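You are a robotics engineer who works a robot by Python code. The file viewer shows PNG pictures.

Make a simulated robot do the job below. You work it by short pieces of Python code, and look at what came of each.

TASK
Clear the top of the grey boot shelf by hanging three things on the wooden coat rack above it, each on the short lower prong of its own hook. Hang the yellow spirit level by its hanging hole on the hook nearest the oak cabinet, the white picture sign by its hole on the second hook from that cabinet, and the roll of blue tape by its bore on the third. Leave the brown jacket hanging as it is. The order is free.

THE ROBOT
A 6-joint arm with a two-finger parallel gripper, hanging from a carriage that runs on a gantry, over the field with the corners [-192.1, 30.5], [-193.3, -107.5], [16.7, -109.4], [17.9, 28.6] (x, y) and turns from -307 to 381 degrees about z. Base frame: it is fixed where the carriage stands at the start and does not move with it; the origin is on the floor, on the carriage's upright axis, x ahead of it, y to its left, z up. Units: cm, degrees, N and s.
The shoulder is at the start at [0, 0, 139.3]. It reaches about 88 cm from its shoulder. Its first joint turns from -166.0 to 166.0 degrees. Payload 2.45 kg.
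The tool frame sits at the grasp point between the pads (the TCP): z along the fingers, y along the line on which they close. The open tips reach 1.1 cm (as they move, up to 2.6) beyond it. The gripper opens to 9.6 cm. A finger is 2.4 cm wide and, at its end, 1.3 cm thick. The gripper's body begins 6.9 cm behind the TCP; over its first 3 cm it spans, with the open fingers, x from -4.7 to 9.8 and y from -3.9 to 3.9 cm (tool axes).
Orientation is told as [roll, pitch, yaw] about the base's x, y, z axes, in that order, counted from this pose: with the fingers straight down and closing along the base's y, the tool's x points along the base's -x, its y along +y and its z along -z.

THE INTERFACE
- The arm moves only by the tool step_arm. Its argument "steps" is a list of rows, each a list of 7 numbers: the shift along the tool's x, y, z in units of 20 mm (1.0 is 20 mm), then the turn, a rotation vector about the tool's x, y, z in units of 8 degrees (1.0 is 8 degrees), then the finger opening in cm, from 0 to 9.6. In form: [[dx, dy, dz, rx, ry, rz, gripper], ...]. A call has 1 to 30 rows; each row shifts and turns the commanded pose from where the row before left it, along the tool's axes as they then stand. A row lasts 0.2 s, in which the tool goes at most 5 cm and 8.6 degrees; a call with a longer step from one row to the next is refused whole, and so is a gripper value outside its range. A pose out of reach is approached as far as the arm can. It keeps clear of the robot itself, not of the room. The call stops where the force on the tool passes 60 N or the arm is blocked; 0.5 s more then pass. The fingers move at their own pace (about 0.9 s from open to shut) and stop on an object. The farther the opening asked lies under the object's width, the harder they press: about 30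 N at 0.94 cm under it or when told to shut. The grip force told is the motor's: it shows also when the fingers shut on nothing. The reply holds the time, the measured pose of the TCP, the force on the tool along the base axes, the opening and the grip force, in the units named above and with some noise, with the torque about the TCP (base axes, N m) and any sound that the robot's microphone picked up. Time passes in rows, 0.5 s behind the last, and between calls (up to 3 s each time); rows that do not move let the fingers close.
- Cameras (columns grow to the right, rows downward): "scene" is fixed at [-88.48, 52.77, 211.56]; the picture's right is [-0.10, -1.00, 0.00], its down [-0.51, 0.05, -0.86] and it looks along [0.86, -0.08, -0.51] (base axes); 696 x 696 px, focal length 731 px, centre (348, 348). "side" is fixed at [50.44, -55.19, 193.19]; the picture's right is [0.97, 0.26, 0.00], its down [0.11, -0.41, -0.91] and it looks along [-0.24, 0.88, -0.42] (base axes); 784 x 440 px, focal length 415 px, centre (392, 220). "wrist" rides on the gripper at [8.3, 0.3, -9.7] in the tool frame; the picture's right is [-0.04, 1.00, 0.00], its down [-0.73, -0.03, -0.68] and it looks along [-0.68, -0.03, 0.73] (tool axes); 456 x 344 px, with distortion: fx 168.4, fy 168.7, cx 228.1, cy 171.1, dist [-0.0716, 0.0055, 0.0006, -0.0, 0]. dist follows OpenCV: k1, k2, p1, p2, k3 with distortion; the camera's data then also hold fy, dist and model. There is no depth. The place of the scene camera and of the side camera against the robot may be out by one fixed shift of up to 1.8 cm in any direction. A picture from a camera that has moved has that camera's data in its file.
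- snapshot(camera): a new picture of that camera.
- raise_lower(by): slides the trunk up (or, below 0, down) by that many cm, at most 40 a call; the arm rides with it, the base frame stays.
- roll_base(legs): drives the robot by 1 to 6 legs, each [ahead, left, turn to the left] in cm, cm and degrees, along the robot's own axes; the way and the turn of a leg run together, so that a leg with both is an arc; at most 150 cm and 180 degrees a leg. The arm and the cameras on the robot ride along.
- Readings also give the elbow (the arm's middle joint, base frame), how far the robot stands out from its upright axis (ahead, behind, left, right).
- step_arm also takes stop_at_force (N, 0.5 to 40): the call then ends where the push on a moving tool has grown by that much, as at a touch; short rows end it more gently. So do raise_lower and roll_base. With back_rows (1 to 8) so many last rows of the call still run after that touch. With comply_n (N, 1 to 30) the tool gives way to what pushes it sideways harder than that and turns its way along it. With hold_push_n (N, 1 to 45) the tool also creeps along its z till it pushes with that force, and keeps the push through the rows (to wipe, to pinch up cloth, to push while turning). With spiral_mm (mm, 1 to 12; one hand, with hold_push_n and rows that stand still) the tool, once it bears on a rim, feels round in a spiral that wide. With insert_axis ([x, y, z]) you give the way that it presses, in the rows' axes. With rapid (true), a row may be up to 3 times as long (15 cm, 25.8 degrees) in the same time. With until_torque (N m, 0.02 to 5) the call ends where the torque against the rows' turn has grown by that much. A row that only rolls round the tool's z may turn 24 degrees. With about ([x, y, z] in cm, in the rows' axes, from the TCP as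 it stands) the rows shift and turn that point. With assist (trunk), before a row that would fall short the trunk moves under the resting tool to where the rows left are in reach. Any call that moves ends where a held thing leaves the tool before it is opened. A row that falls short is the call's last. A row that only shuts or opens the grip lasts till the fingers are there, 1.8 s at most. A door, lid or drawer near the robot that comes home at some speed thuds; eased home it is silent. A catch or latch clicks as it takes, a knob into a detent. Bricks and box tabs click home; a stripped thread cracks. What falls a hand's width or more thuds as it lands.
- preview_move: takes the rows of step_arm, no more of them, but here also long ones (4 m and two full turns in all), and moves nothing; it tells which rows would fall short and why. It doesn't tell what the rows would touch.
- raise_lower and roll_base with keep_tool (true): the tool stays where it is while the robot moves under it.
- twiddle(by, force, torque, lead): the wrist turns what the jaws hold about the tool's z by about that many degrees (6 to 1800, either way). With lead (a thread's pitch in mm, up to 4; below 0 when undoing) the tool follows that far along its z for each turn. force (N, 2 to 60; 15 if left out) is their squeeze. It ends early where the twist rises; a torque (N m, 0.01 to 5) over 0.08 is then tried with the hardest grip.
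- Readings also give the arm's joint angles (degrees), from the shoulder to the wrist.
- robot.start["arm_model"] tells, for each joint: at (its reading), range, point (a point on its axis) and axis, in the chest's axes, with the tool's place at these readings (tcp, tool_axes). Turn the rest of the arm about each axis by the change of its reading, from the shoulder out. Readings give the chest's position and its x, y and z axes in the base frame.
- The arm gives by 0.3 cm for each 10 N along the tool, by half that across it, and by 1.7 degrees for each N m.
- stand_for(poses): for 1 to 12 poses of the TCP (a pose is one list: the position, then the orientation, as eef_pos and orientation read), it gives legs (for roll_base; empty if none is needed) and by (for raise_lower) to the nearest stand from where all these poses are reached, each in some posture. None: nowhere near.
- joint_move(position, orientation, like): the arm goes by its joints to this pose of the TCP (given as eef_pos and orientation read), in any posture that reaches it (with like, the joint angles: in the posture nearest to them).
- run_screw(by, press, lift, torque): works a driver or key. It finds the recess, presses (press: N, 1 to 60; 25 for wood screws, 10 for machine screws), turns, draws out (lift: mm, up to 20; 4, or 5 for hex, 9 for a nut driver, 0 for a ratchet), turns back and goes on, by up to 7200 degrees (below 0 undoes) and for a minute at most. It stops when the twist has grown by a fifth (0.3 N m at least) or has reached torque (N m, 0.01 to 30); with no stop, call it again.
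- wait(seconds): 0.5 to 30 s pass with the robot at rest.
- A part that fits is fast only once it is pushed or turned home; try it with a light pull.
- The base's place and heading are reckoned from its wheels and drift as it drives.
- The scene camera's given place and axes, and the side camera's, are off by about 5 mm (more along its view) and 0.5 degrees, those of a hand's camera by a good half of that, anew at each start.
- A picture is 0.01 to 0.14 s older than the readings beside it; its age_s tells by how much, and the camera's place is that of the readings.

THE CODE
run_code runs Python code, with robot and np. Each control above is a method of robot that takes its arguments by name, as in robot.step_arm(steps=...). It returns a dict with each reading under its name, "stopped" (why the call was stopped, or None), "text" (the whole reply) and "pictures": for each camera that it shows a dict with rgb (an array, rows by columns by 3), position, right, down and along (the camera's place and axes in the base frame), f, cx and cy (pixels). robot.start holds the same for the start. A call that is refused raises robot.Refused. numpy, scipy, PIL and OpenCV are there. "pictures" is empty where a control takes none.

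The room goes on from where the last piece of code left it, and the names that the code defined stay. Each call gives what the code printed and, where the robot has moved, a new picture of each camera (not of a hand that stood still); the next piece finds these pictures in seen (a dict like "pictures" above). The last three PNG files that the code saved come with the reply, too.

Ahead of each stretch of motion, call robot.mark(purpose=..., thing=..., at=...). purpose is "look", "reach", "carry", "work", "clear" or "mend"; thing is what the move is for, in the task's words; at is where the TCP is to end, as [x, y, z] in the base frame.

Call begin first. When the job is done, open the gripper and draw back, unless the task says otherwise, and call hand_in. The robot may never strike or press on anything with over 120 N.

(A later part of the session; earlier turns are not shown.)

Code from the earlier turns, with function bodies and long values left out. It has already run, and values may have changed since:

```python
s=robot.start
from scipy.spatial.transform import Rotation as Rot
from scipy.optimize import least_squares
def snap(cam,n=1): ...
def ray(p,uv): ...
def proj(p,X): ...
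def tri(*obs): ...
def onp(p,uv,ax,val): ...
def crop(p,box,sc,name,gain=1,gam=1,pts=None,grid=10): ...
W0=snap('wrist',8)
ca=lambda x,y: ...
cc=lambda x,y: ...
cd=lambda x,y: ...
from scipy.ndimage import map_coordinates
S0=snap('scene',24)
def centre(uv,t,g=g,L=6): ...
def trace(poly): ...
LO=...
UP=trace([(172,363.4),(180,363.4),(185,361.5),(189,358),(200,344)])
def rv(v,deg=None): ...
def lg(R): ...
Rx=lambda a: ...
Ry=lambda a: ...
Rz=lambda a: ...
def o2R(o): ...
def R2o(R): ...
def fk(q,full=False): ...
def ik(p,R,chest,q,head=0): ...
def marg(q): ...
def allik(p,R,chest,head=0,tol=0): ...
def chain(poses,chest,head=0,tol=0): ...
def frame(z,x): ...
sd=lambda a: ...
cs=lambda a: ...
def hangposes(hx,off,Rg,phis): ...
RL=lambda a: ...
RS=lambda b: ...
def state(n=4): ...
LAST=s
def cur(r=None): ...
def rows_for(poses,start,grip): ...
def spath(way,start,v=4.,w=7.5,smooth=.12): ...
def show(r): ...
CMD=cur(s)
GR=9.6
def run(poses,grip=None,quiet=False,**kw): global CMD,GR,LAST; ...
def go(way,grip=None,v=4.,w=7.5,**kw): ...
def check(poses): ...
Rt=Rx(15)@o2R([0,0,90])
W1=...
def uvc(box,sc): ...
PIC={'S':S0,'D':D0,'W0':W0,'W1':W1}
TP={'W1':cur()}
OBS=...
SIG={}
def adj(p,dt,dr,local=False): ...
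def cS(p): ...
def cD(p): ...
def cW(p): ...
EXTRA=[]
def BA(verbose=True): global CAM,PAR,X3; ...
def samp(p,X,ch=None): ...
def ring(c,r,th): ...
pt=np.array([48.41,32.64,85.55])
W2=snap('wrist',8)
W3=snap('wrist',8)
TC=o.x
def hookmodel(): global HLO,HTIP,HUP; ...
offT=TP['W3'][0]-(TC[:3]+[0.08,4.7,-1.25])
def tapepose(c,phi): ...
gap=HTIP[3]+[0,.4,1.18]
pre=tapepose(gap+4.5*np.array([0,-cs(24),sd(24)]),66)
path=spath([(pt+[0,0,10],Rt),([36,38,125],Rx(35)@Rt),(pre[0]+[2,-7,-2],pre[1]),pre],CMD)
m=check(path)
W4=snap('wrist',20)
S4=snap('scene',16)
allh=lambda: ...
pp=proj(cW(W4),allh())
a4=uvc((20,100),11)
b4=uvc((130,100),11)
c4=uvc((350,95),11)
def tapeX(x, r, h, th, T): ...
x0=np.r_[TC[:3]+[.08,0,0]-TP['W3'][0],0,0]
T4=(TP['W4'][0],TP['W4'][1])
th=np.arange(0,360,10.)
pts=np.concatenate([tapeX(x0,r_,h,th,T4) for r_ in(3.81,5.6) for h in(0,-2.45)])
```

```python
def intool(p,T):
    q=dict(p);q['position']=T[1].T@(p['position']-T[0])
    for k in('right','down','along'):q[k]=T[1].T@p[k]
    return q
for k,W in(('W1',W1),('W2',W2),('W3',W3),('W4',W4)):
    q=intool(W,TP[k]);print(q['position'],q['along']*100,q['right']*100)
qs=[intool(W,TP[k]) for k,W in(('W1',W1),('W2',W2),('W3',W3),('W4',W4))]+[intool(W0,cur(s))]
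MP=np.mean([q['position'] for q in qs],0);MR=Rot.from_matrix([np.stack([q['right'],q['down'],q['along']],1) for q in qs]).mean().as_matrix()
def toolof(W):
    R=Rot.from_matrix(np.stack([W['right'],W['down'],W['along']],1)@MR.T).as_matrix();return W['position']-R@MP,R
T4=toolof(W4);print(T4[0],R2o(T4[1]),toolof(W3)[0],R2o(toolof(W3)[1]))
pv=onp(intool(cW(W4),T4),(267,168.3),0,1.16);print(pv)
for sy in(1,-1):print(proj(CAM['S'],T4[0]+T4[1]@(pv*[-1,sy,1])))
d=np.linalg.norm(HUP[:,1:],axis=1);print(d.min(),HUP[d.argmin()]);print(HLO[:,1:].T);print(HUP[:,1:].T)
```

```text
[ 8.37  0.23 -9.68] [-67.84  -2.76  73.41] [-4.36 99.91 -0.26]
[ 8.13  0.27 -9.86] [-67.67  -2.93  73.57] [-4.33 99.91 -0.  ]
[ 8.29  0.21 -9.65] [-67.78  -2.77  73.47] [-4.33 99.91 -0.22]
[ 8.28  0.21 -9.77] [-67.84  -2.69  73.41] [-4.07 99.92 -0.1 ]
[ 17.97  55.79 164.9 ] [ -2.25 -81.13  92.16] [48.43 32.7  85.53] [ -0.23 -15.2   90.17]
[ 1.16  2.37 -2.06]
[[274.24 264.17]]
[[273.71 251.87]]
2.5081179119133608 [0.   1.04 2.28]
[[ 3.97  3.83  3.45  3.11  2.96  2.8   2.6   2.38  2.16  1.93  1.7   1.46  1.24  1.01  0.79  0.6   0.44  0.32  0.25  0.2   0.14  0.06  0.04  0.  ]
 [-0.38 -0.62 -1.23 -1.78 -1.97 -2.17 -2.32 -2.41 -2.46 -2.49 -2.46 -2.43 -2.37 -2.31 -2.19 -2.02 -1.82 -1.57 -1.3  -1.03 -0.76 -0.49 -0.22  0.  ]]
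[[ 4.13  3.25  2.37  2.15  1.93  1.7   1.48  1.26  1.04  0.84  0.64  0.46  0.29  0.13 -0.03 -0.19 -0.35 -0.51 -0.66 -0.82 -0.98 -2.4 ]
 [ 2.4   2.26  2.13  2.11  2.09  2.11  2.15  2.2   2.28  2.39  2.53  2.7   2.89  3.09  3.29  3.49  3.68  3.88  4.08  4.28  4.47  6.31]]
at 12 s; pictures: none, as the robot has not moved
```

```python
KN=[('S',T4[0]+T4[1]@(pv*[-1,1,1]),(275.5,263.3)),('S',T4[0]+T4[1]@(pv*[-1,-1,1]),(275.2,251.5))]
EXTRA.append(lambda X:np.concatenate([(proj(CAM[k],P)[0]-uv)/.5 for k,P,uv in KN]))
TP['W1']=toolof(W1)
BA(False);hookmodel();print(HTIP,X3['lo3'],X3['shole'],X3['sTRb'],X3['bTR'])
def dens(P,ds=.04):
    d=np.r_[0,np.cumsum(np.linalg.norm(np.diff(P,axis=0),axis=1))];t=np.linspace(0,d[-1],int(d[-1]/ds));return np.c_[np.interp(t,d,P[:,0]),np.interp(t,d,P[:,1])]
L2=dens(HLO[:,1:]);U2=dens(HUP[:,1:])
def sdbox(P,c,phi,u0,u1,hn):
    d=P-c;u=d@[cs(phi),sd(phi)];n=d@[-sd(phi),cs(phi)]
    a=np.abs(u-(u0+u1)/2)-(u1-u0)/2;b=np.abs(n)-hn
    return np.hypot(np.maximum(a,0),np.maximum(b,0))+np.minimum(np.maximum(a,b),0)
def tclear(c,phi): return sdbox(L2,c,phi,-.9,.9,1.22).min()-.35,sdbox(U2,c,phi,-.9,.9,1.22).min()-.38
for phi in(60,66,72):
    e=np.array([sd(phi),-cs(phi)]);u=np.array([cs(phi),sd(phi)])
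    print(phi,[np.round(tclear(1.24*u+t*e,phi),2).tolist() for t in np.arange(-2.5,2.6,.5)])
```

```text
rms 0.5708269943439861 max 2.9363755319398877 [ 0.96  0.98 -0.08 -0.13  0.18  0.04 -0.3  -0.43 -0.44  0.25 -0.07 -0.05  0.05 -0.1  -0.11  0.01 -0.09  0.11 -0.27 -0.33  0.1 ] [ 1.01 -3.93 -2.  ]
{1: array([ 41.26,  63.38, 165.6 ]), 2: array([ 27.26,  63.51, 165.6 ]), 3: array([ 13.26,  63.61, 165.6 ]), 4: array([ -0.74,  63.76, 165.6 ]), 5: array([-14.72,  63.88, 165.6 ])} [ 13.25  63.63 165.63] [32.33 41.35 83.12] [33.86 33.57 82.26] [ 48.12  67.75 171.59]
60 [[0.97, 0.13], [0.5, 0.0], [0.09, -0.02], [-0.01, -0.02], [-0.01, -0.02], [-0.01, -0.02], [-0.01, -0.02], [-0.01, -0.02], [0.09, 0.08], [0.03, 0.26], [-0.47, 0.51]]
66 [[0.97, 0.34], [0.5, 0.14], [0.09, 0.02], [-0.01, -0.01], [-0.01, -0.01], [-0.01, -0.01], [-0.01, -0.01], [-0.01, -0.01], [0.09, 0.01], [0.09, 0.11], [-0.4, 0.28]]
72 [[0.97, 0.57], [0.5, 0.31], [0.09, 0.1], [-0.01, -0.02], [-0.01, -0.03], [-0.01, -0.03], [-0.01, -0.03], [-0.01, -0.03], [0.09, -0.03], [0.19, -0.01], [-0.29, 0.08]]
at 12 s; pictures: none, as the robot has not moved
```

```python
def edgefit(cams,x0,model,prior,iters=4,L=3):
    x=np.array(x0,float)
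    for it in range(iters):
        tg=[]
        for j,(ci,X,Xo,ch) in enumerate(model(x)):
            p=cams[ci];a=proj(p,X);t=np.gradient(a,axis=0);n=np.c_[-t[:,1],t[:,0]];n/=np.linalg.norm(n,axis=1)[:,None]
            n*=np.sign(((proj(p,Xo)-a)*n).sum(1))[:,None]
            ss=np.arange(-L,L+.01,.1);P=a[:,None]+ss[None,:,None]*n[:,None]
            im=((p['flt']/255)**2.2)@np.array(ch,float);v=map_coordinates(im,[P[...,1],P[...,0]],order=3,mode='nearest')
            gr=v[:,:-10]-v[:,10:];k=gr.argmax(1);ok=(k>0)&(k<gr.shape[1]-1)
            tg.append((a+ss[k+5][:,None]*n,n,ok))
        def f(x):return np.concatenate([(((proj(cams[m[0]],m[1])-q)*n).sum(1))[ok]/.5 for m,(q,n,ok) in zip(model(x),tg)]+[(x-x0)/prior])
        o=least_squares(f,x,loss='soft_l1');x=o.x
    print('fit rms px',(o.fun*.5).std().round(2),'n',len(o.fun),'sd',np.sqrt(np.diag(np.linalg.inv(o.jac.T@o.jac))));return x
def tmodel(x):
    out=[];ro,ri,h=x[5:8];blue=[-1,0,1];ar=lambda a,b:np.arange(a,b,6.)
    T=lambda r,hh,t:tapeX(x,r,hh,t,T4)
    for t in(ar(250,340),): out.append((0,T(ro,-h,t),T(ro+.1,-h-.1,t),blue))
    for t in(ar(100,140),): out.append((0,T(ro,0,t),T(ro+.1,.1,t),blue))
    t=ar(205,320);out.append((0,T(ri+.3,0,t),T(ri,0,t),blue))
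    t=ar(100,200);out.append((0,T(ri+.3,0,t),T(ri,0,t),blue))
    t=ar(125,290);out.append((1,T(ro,-h,t),T(ro,-h-.3,t),blue))
    t=ar(60,110);out.append((1,T(ro,0,t),T(ro+.1,.1,t),blue))
    t=ar(-55,-10);out.append((1,T(ro,0,t),T(ro+.1,.1,t),blue))
    for a in(115,290):
        t=np.full(8,a*1.);hh=np.linspace(-2.1,-.3,8);out.append((1,np.concatenate([T(ro,z,t[:1]) for z in hh]),np.concatenate([T(ro+.2,z,t[:1]) for z in hh]),blue))
    return out
xt=edgefit([CAM['W4'],cS(S4)],np.r_[x0,5.6,3.8,2.45],tmodel,np.array([.3,.3,.3,2,2,.1,.1,.2]));print(x0,xt)
pts=np.concatenate([tapeX(xt,r_,h,th,T4) for r_ in xt[5:7] for h in(0,-xt[7])])
crop(W4,(205,60,380,200),6,'a.png',gam=.7,pts=proj(CAM['W4'],pts));crop(S4,(200,235,290,330),9,'b.png',gam=.7,pts=proj(cS(S4),pts))
sec=tapeX(xt,(xt[5]+xt[6])/2,-xt[7]/2,np.array([90.]),T4)[0];print(sec,sec-HTIP[3],(sec-HTIP[3])[1:]@[cs(66),sd(66)],(sec-HTIP[3])[1:]@[sd(66),-cs(66)])
```

```text
fit rms px 0.61 n 114 sd [0.02 0.02 0.02 0.19 0.23 0.02 0.02 0.03]
[-4.61  0.4  -0.67  0.    0.  ] [-4.55  0.3  -0.59  0.09  0.95  5.51  3.72  2.62]
[ 13.37  59.51 168.61] [ 0.11 -4.1   3.01] 1.087265681273406 -4.969219300173259
at 12 s; pictures: a.png, b.png
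```

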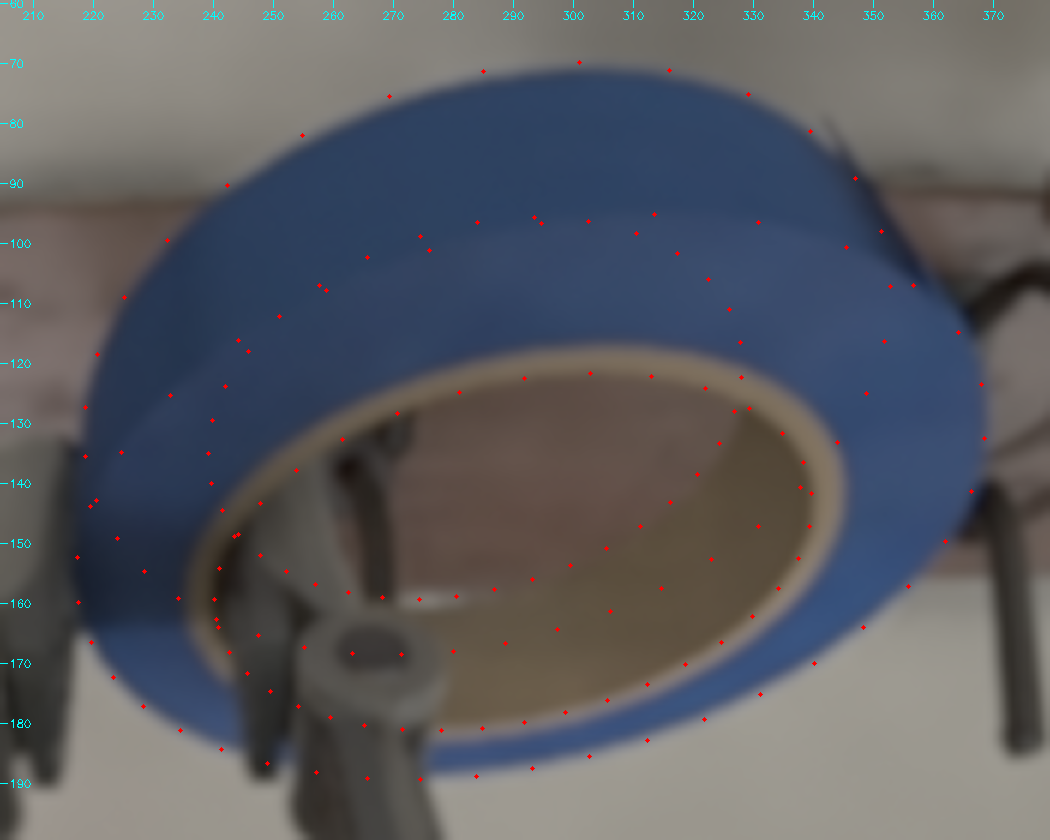

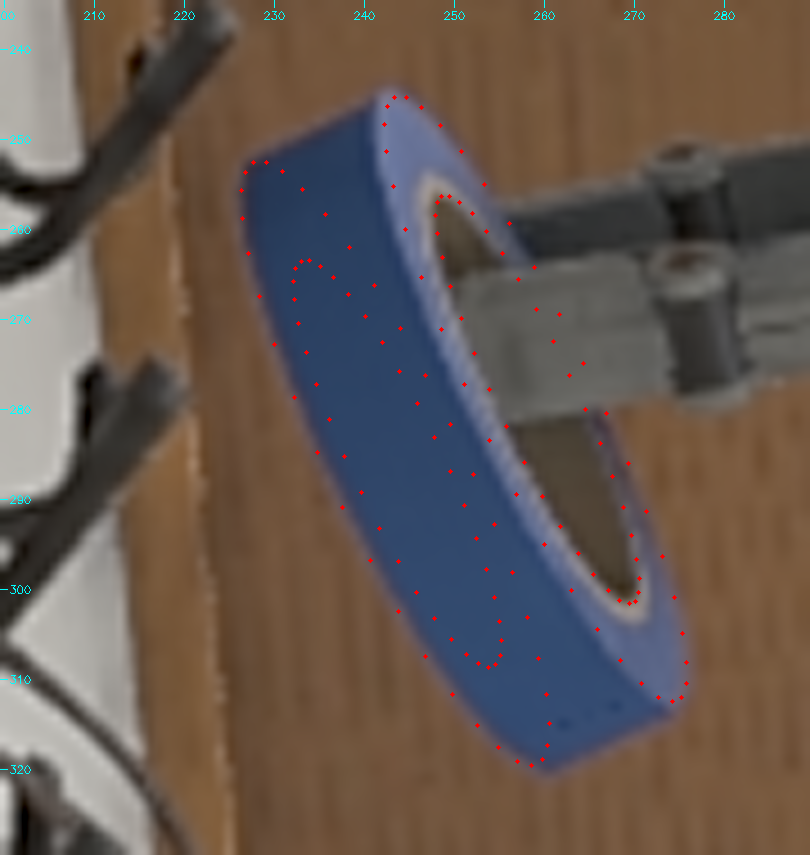

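```python
e66=np.array([0,sd(66),-cs(66)]);u66=np.array([0,cs(66),sd(66)])
base4=CMD[0]+4.97*e66-1.17*u66+[-.08,0,0];R66=CMD[1]
tp=lambda t,u:(base4+t*e66+u*u66,R66)
def tu(): 
    d=toolof(robot.snapshot(camera='wrist')['pictures']['wrist'])[0]-base4;return round(d@e66,2),round(d@u66,2)
ts=[-4.6,-4.1,-3.6,-3.1,-2.7,-2.35,-2.05]+list(np.arange(-1.8,.01,.15))
r=run([tp(t,1.27) for t in ts]+[tp(0,1.27)]*3,stop_at_force=4);print(tu())
W5=snap('wrist',8);S5=snap('scene',8)
crop(W5,(205,60,380,200),6,'a.png',gam=.6);crop(S5,(170,235,270,335),9,'b.png',gam=.6)
```

```text
{'t': 15.6, 'eef_pos': [17.91, 59.35, 163.5], 'orientation': [-2.1, -81.0, 92.4], 'force': [1.5, -1.1, -3.3], 'torque': [-0.08, -0.13, 0.01], 'gripper_width': 2.01, 'grasp_force': 29.2, 'joint angles': [-64.3, 80.4, 0.0, 95.2, 25.5, -95.1, -2.3], 'chest position': [-0.01, 0.05, 139.38], 'stopped': "stopped in row 13: the force on the tool changed by as much as was asked; the commanded pose now lies on the row's line, as far along as the tool got"}
  >> joints allow a turn about the tool's z of: [170.0, -170.0]
  >> stopped in row 13: the force on the tool changed by as much as was asked; the commanded pose now lies on the row's line, as far along as the tool got
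  err [ 0.05 -1.05  0.48] [ 0.01 -0.33  0.33]
(np.float64(-1.15), np.float64(1.2))
at 16 s; pictures: scene, wrist, side, a.png, b.png
```

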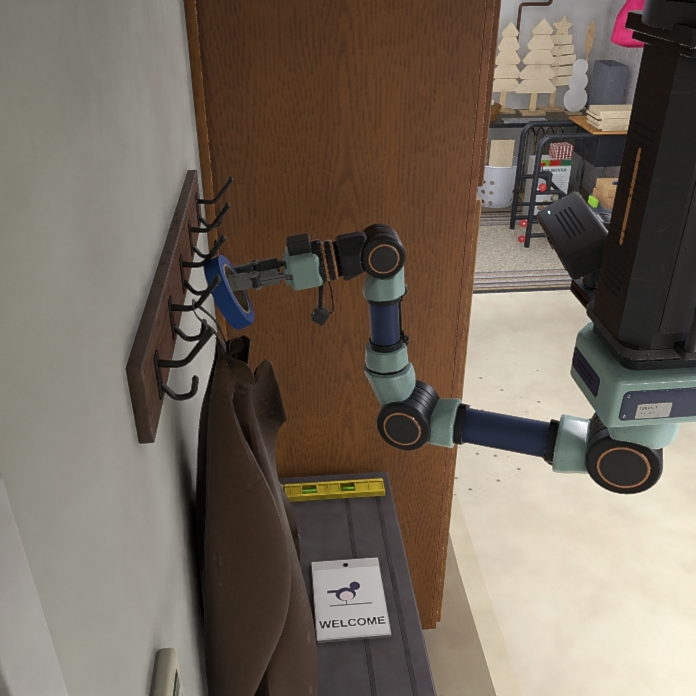

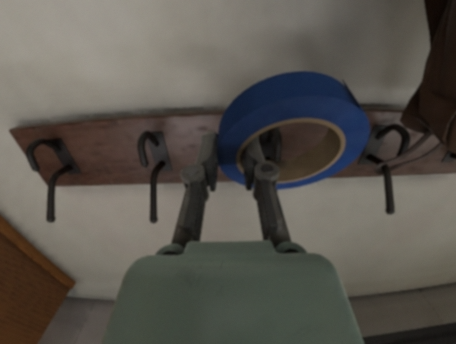

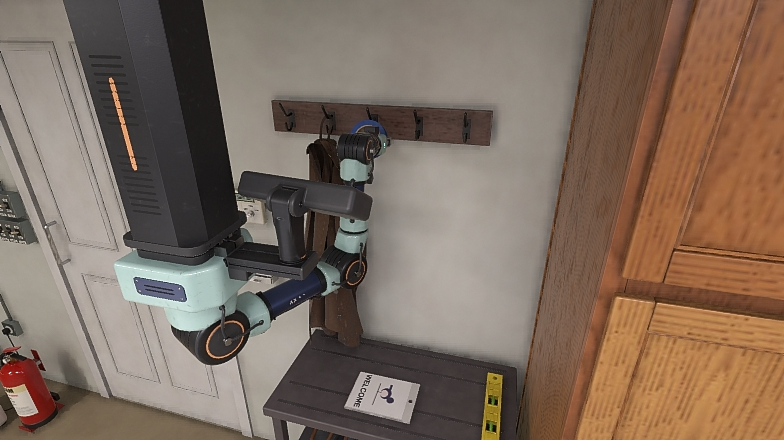

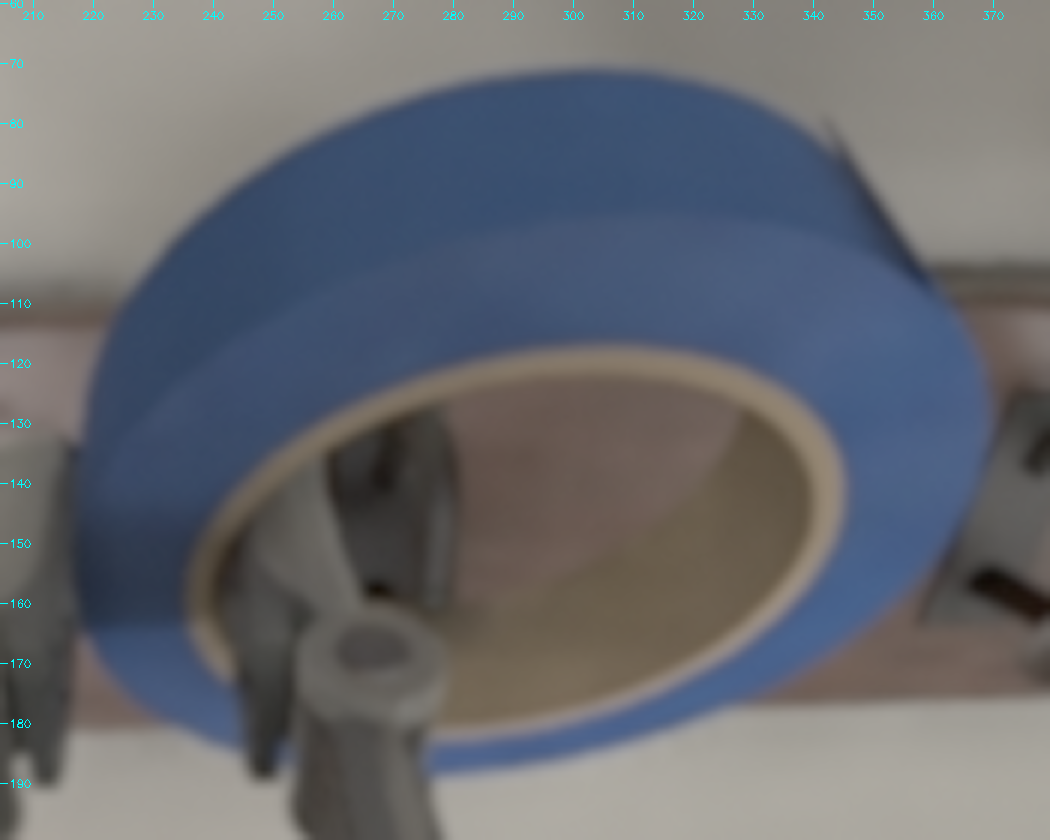

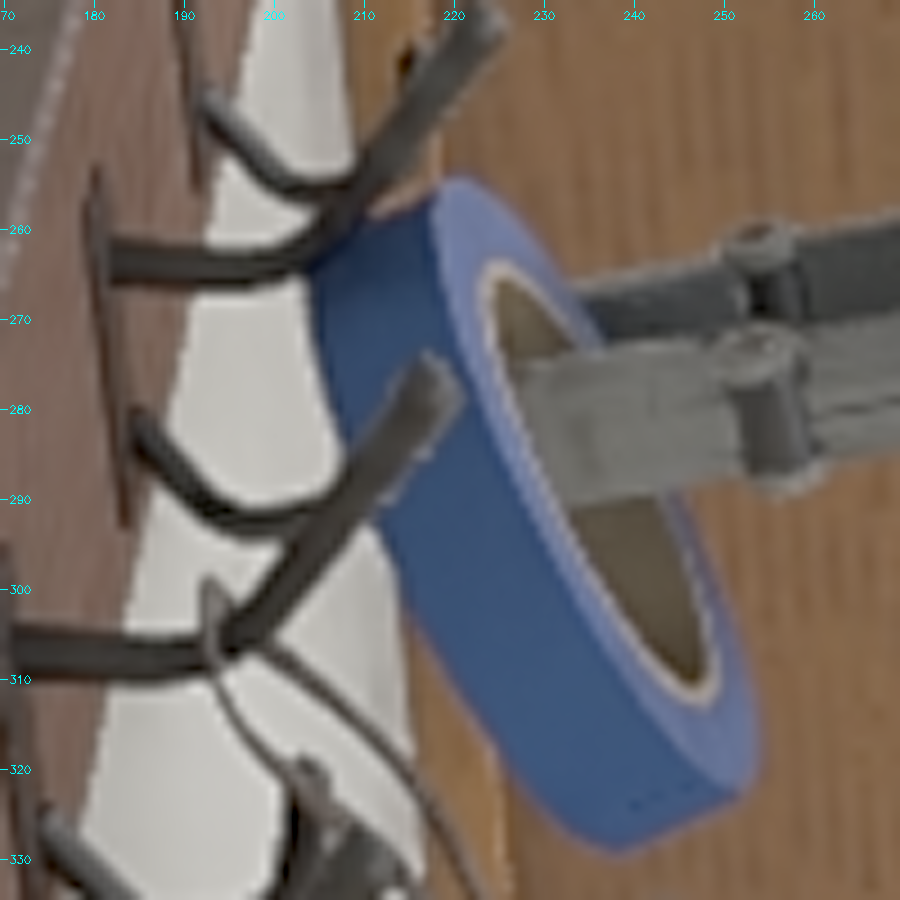

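```python
import re
def run(poses,grip=None,quiet=False,**kw):
    global LAST,CMD,GR
    grip=GR if grip is None else grip
    rows=rows_for(poses,CMD,grip);allp=[CMD]+list(poses)
    for i in range(0,len(rows),30):
        r=robot.step_arm(steps=rows[i:i+30],**kw);LAST=r
        if r['stopped']:break
    GR=rows[-1][6];CMD=poses[-1];r['row']=len(poses)
    if r['stopped']:
        m=re.search(r'row (\d+)',r['stopped']);CMD=cur(r)
        if m and "row's line" in r['stopped']:
            k=i+int(m.group(1));(a,A_),(b,B_)=allp[k-1],allp[k];d=b-a;r['row']=k
            t=(cur(r)[0]-a)@d/max(d@d,1e-9);CMD=(a+t*d,A_@rv(lg(A_.T@B_)*np.clip(t,0,1)))
    if not quiet:
        show(r);p,R=cur(r);print('  err',p-poses[-1][0],np.degrees(lg(R@poses[-1][1].T)))
    return r
CMD=tp(-1.15,1.27)
r=run([tp(-1.1,1.17)]+[tp(t,1.16) for t in np.arange(-1,1.21,.15)]+[tp(1.2,1.16)]*3,stop_at_force=6);print(tu())
W5=snap('wrist',8);S5=snap('scene',8)
crop(W5,(205,60,380,200),6,'a.png',gam=.6);crop(S5,(170,235,270,335),9,'b.png',gam=.6)
```

```text
{'t': 19.5, 'eef_pos': [17.99, 61.29, 162.53], 'orientation': [0.9, -80.9, 89.1], 'force': [0.4, -0.1, -1.7], 'torque': [0.0, -0.04, 0.0], 'gripper_width': 2.01, 'grasp_force': 30.1, 'joint angles': [-65.5, 79.3, 0.0, 92.6, 24.1, -91.7, -3.2], 'chest position': [-0.01, 0.05, 139.38], 'stopped': None}
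  >> mean force: [-0.24, -0.49, -1.62]
  >> joints allow a turn about the tool's z of: [170.0, -160.0]
  err [ 0.13 -0.16  0.1 ] [-0.1   0.14 -0.01]
(np.float64(1.19), np.float64(1.12))
at 20 s; pictures: scene, wrist, side, a.png, b.png
```

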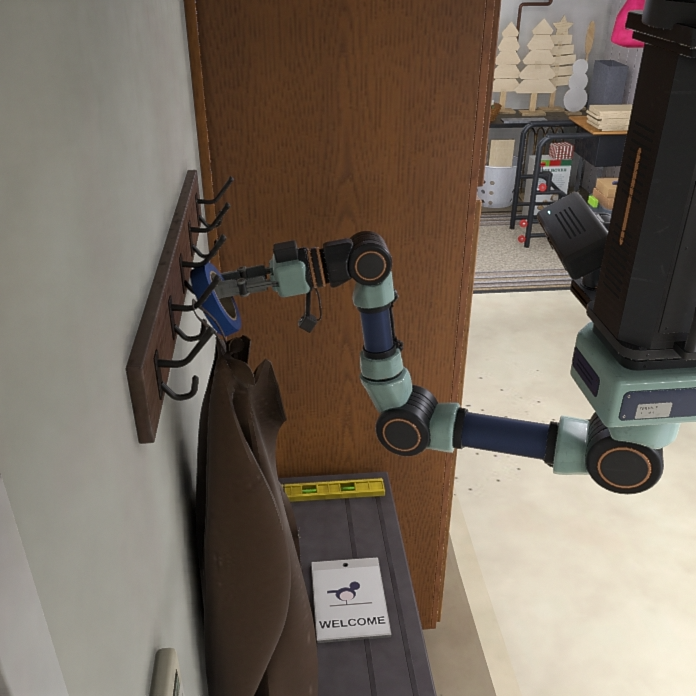

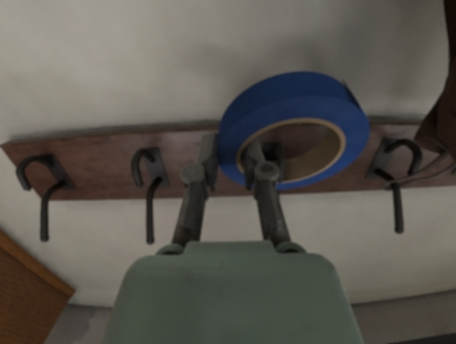

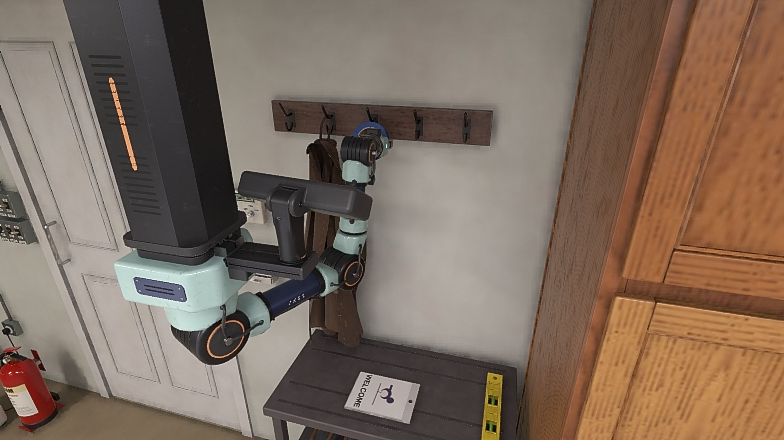

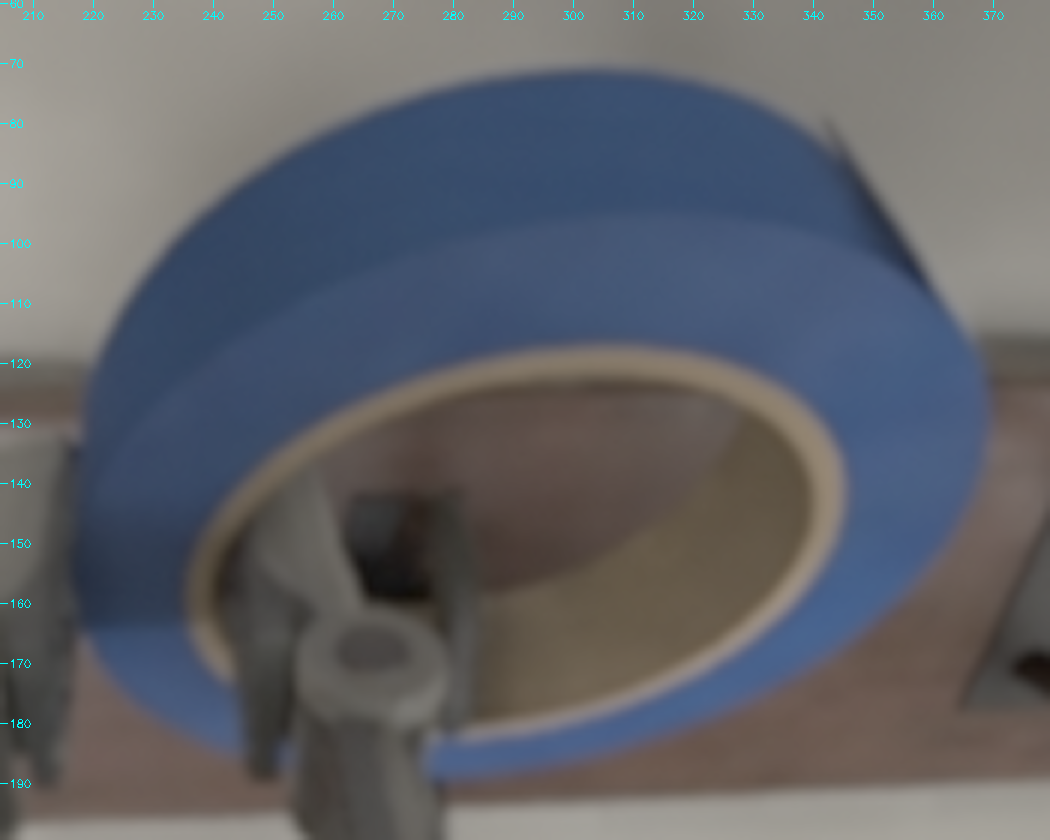

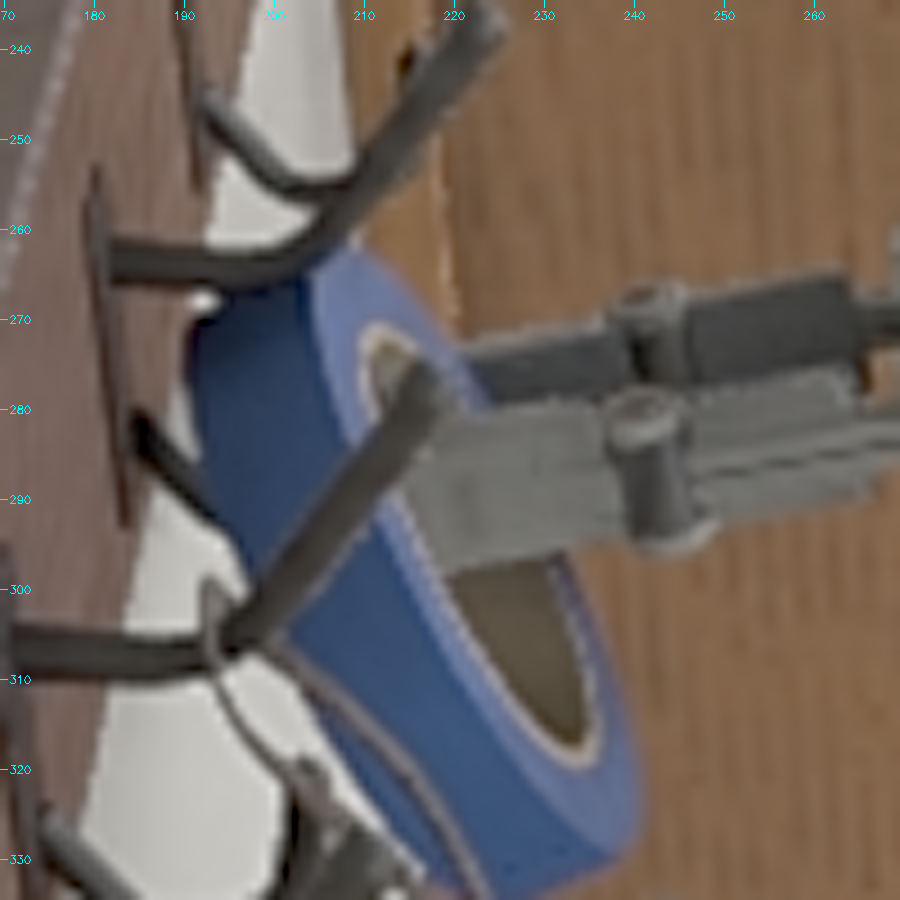

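```python
c0=1.24*u66+1.2*e66;tipeff=None
offc=Rx(-66)@(base4-HTIP[3]-.08*u66)     # TCP from the section centre, as felt in the gap
tq=lambda y,z,f:(HTIP[3]+[0,y,z]+Rx(f)@offc,Rx(f)@Rt)
print(tq(c0[1],c0[2],66)[0],CMD[0])
keys=np.array([[c0[1],c0[2],66],[1.95,.47,67],[2.02,.25,72],[1.95,0,79],[1.84,-.25,85],[1.82,-.42,86]])
ks=np.array([[np.interp(t,range(len(keys)),keys[:,j]) for j in range(3)] for t in np.arange(.5,len(keys)-.9,.5)])
for k in ks:print(k,np.round(tclear(k[:2],k[2]),2))
r=run([tq(*k) for k in ks]+[tq(*ks[-1])]*3,stop_at_force=3)
W5=snap('wrist',8);S5=snap('scene',8)
crop(W5,(205,60,380,220),5,'a.png',gam=.6);crop(S5,(170,235,270,355),8,'b.png',gam=.6)
```

```text
[ 17.86  61.45 162.43] [ 17.86  61.45 162.43]
[ 1.78  0.56 66.5 ] [0.02 0.02]
[ 1.95  0.47 67.  ] [0.14 0.06]
[ 1.98  0.36 69.5 ] [0.16 0.2 ]
[ 2.02  0.25 72.  ] [0.19 0.35]
[ 1.98  0.12 75.5 ] [0.16 0.55]
[ 1.95  0.   79.  ] [0.1  0.74]
[ 1.9  -0.12 82.  ] [0.04 0.91]
[ 1.84 -0.25 85.  ] [-0.01  1.06]
[ 1.83 -0.33 85.5 ] [-0.03  1.15]
[ 1.82 -0.42 86.  ] [-0.05  1.24]
{'t': 21.4, 'eef_pos': [18.0, 62.56, 161.2], 'orientation': [166.5, -88.6, -76.6], 'force': [0.5, -0.4, -1.0], 'torque': [-0.02, -0.06, -0.05], 'gripper_width': 2.01, 'grasp_force': 30.0, 'joint angles': [-66.1, 71.7, 0.0, 97.3, 24.2, -78.5, -4.2], 'chest position': [-0.01, 0.06, 139.38], 'stopped': "stopped in row 7: the force on the tool changed by as much as was asked; the commanded pose now lies on the row's line, as far along as the tool got"}
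  >> joints allow a turn about the tool's z of: [170.0, -160.0]
  >> stopped in row 7: the force on the tool changed by as much as was asked; the commanded pose now lies on the row's line, as far along as the tool got
  err [ 0.14 -0.64  0.89] [-9.64  0.33 -0.07]
at 21 s; pictures: scene, wrist, side, a.png, b.png
```

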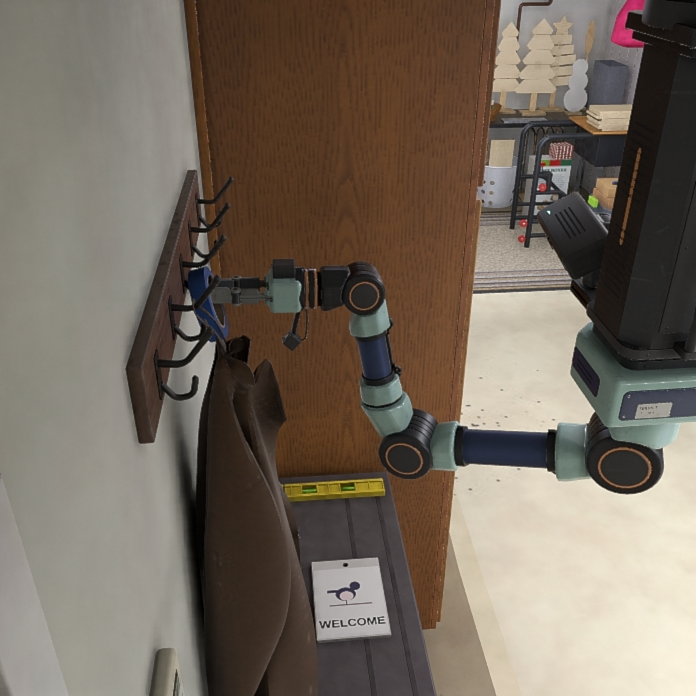

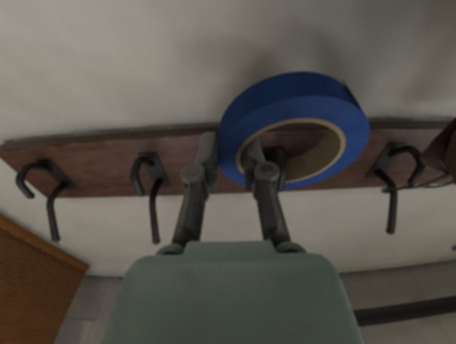

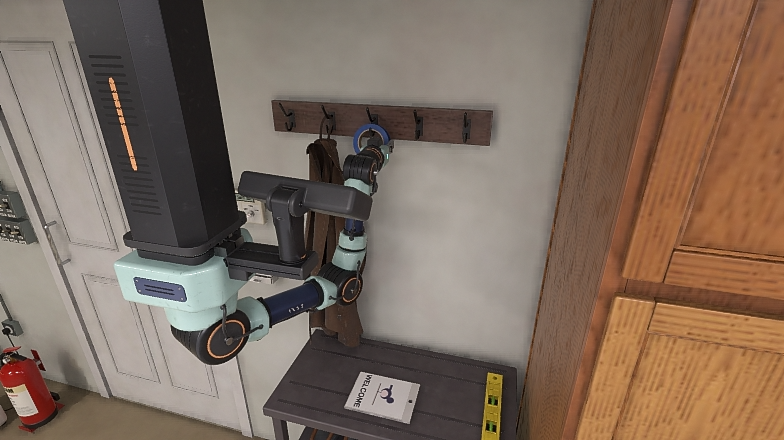

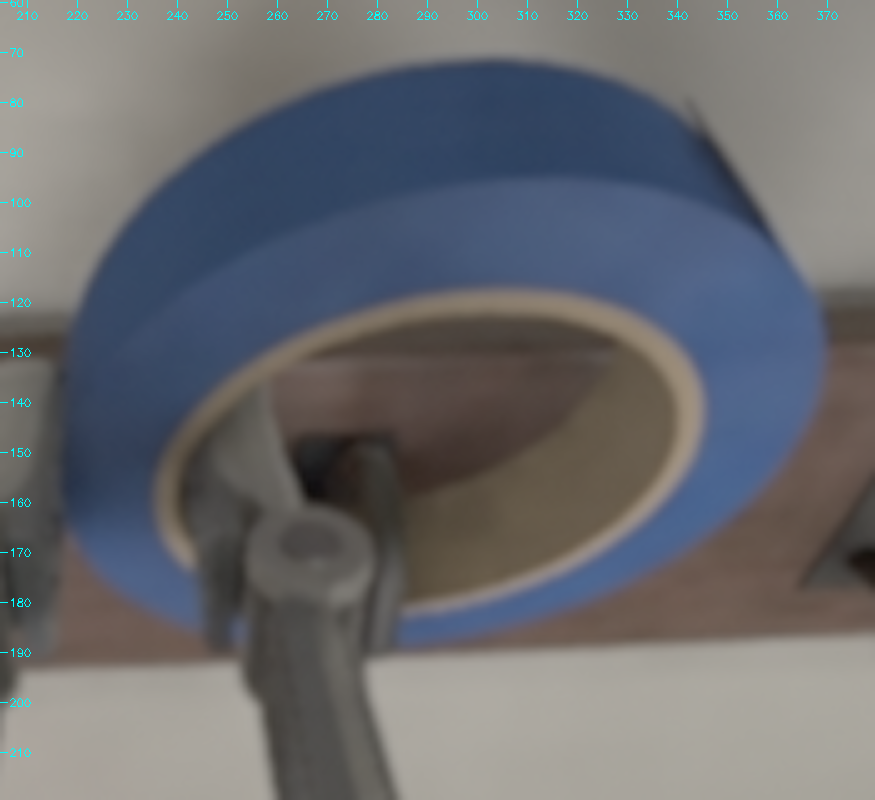

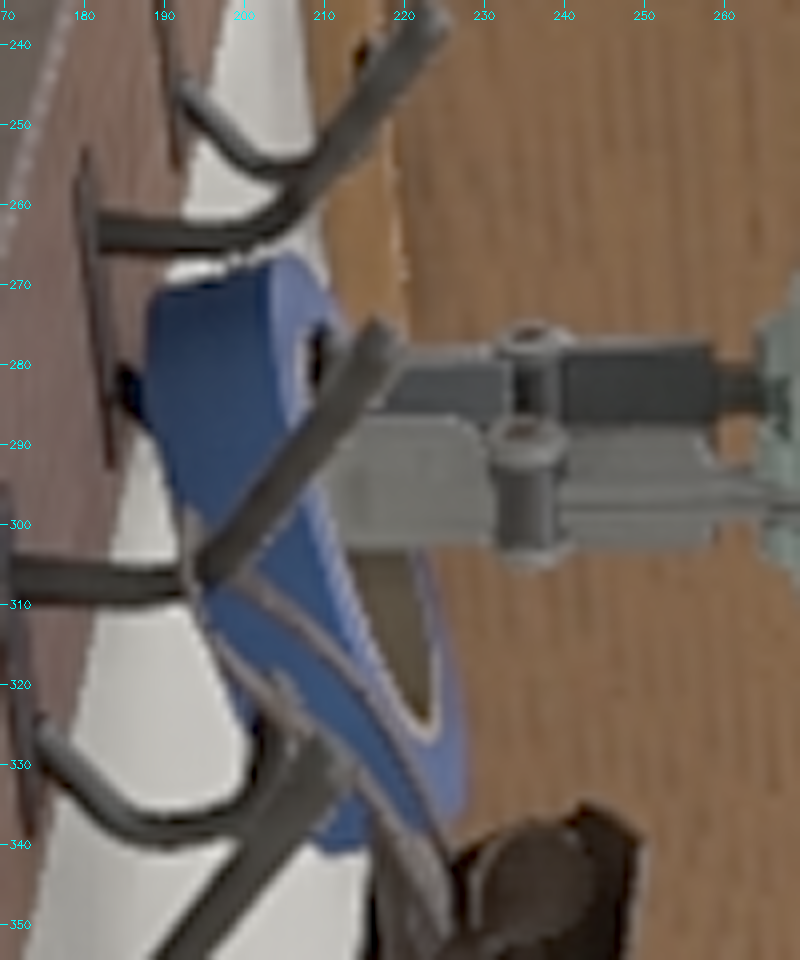

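```python
back=(CMD[0]+[1,-11,-1],CMD[1])
robot.mark(purpose='clear',thing='roll of blue tape',at=list(back[0]))
run([CMD]*3+spath([(CMD[0]+[0,-5,-.3],CMD[1]),back],CMD,v=2.2),3.7)
W6=snap('wrist',16);S6=snap('scene',8);D6=snap('side',8)
crop(W6,(0,40,456,260),3,'a.png',gam=.6,pts=proj(cW(W6),allh()));crop(S6,(170,235,270,355),8,'b.png',gam=.6)
q=intool(cW(W0),toolof(W0));print(onp(q,(341,186.5),0,1.1),onp(q,(292.5,169.7),0,1.1),onp(q,(267,168.3),0,1.1))
```

```text
{'t': 24.0, 'eef_pos': [19.08, 51.58, 160.88], 'orientation': [167.3, -88.5, -77.6], 'force': [-0.8, -1.1, 0.6], 'torque': [0.0, 0.01, -0.01], 'gripper_width': 3.73, 'grasp_force': 0.0, 'joint angles': [-57.3, 68.5, 0.0, 117.0, 32.5, -93.2, 3.3], 'chest position': [-0.01, 0.06, 139.39], 'stopped': None}
  >> joints allow a turn about the tool's z of: [170.0, -170.0]
  err [ 0.22 -0.03  0.64] [-2.54  0.34 -0.29]
[ 1.1   6.27 -3.51] [ 1.1   3.92 -2.01] [ 1.1   2.37 -1.8 ]
at 24 s; pictures: scene, wrist, side, a.png, b.png
```

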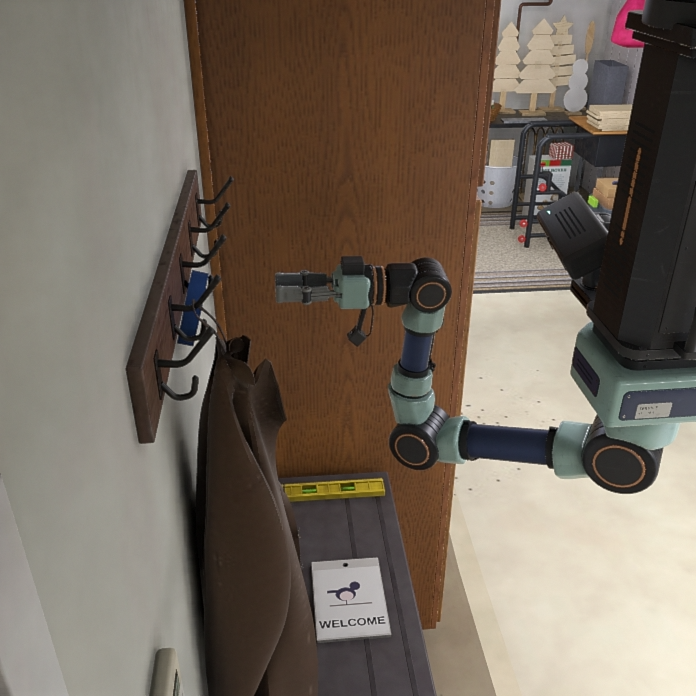

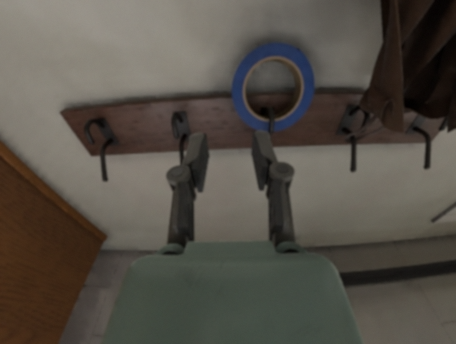

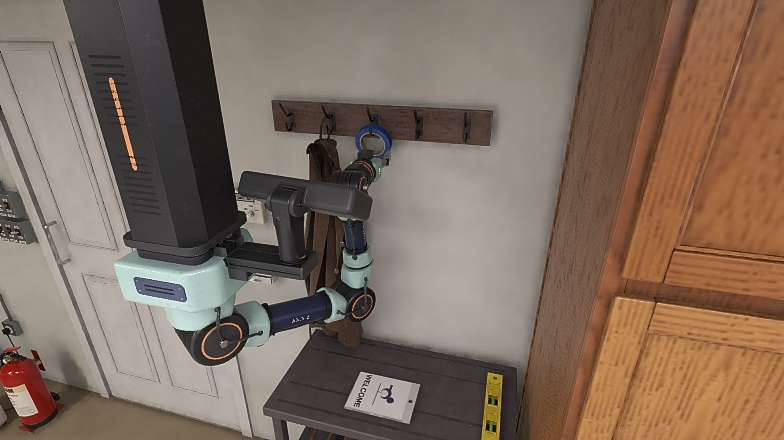

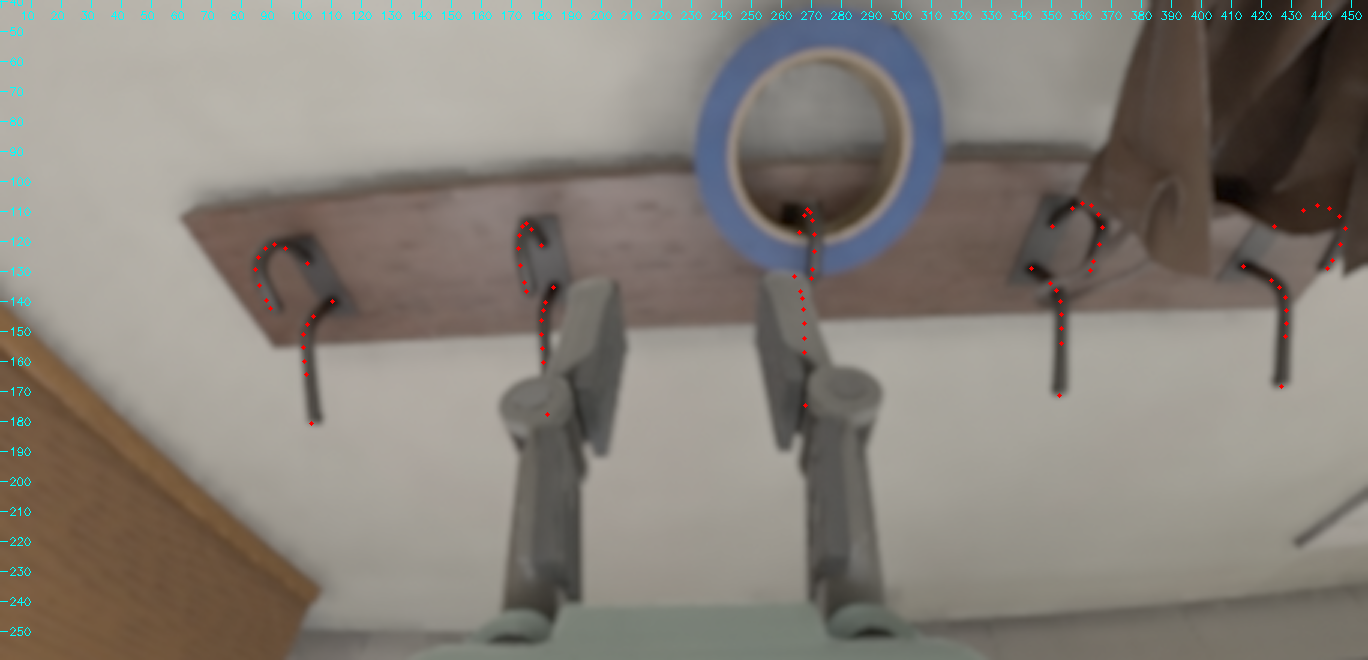

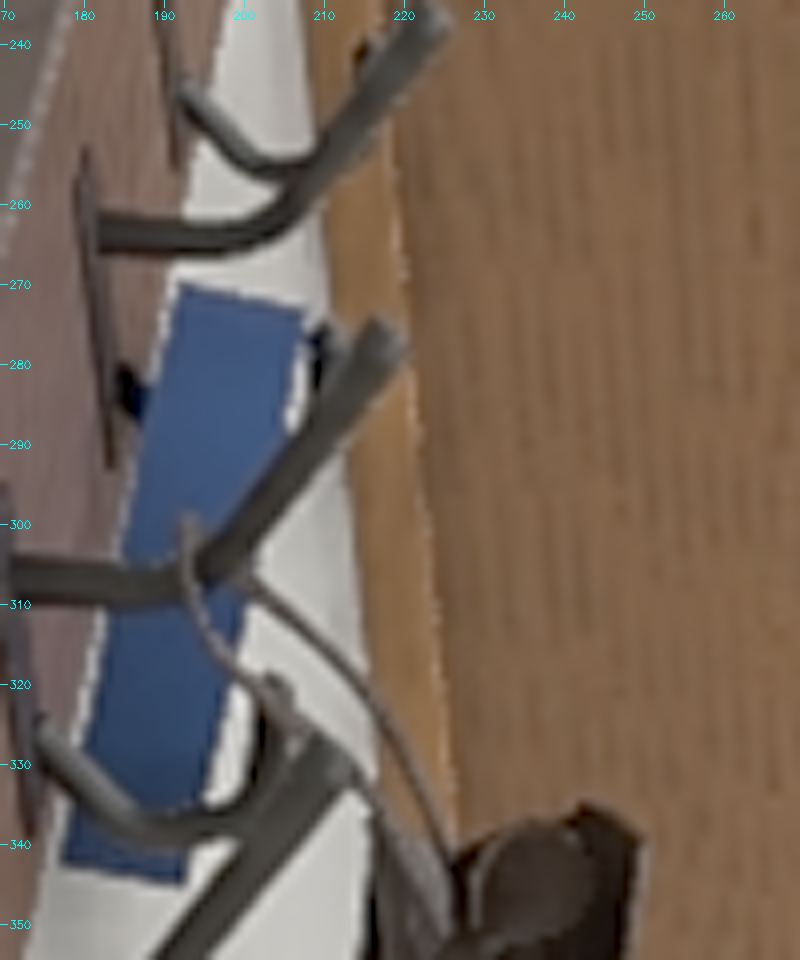

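```python
def run(poses,grip=None,quiet=False,**kw):
    global LAST,CMD,GR
    grip=GR if grip is None else grip
    rows=rows_for(poses,CMD,grip);allp=[CMD]+list(poses)
    for i in range(0,len(rows),30):
        r=robot.step_arm(steps=rows[i:i+30],**kw);LAST=r
        if r['stopped']:break
    GR=rows[-1][6];CMD=poses[-1];r['prog']=len(poses)
    pm,Rm=meas()
    if r['stopped']:
        CMD=(pm,Rm)
        if "row's line" in r['stopped'] and not kw.get('back_rows'):
            best=1e9
            for k in range(len(poses)):
                (a,A_),(b,B_)=allp[k],allp[k+1];d=np.r_[b-a,8*lg(B_@A_.T)];e=np.r_[pm-a,8*lg(Rm@A_.T)]
                t=np.clip(e@d/max(d@d,1e-9),0,1);c=np.linalg.norm(e-t*d)
                if c<best:best=c;CMD=(a+t*d[:3],rv(t*d[3:]/8)@A_);r['prog']=k+t
    if not quiet:
        show(r);print('  meas',pm,'vs cmd',pm-CMD[0],np.degrees(lg(Rm@CMD[1].T)),'prog',round(r['prog'],2),'/',len(poses))
    return r
def meas():
    p,R=toolof(robot.snapshot(camera='wrist')['pictures']['wrist']);return p,R
CMD=meas();print(CMD[0],R2o(CMD[1]))
crop(W6,(55,100,135,190),10,'a.png',gam=.6);crop(W6,(330,100,456,180),9,'b.png',gam=.6);crop(W5,(0,135,180,250),7,'c.png',gam=.6)
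```

```text
[ 18.91  51.75 160.81] [171.25 -88.48 -81.6 ]
at 24 s; pictures: a.png, b.png, c.png
```

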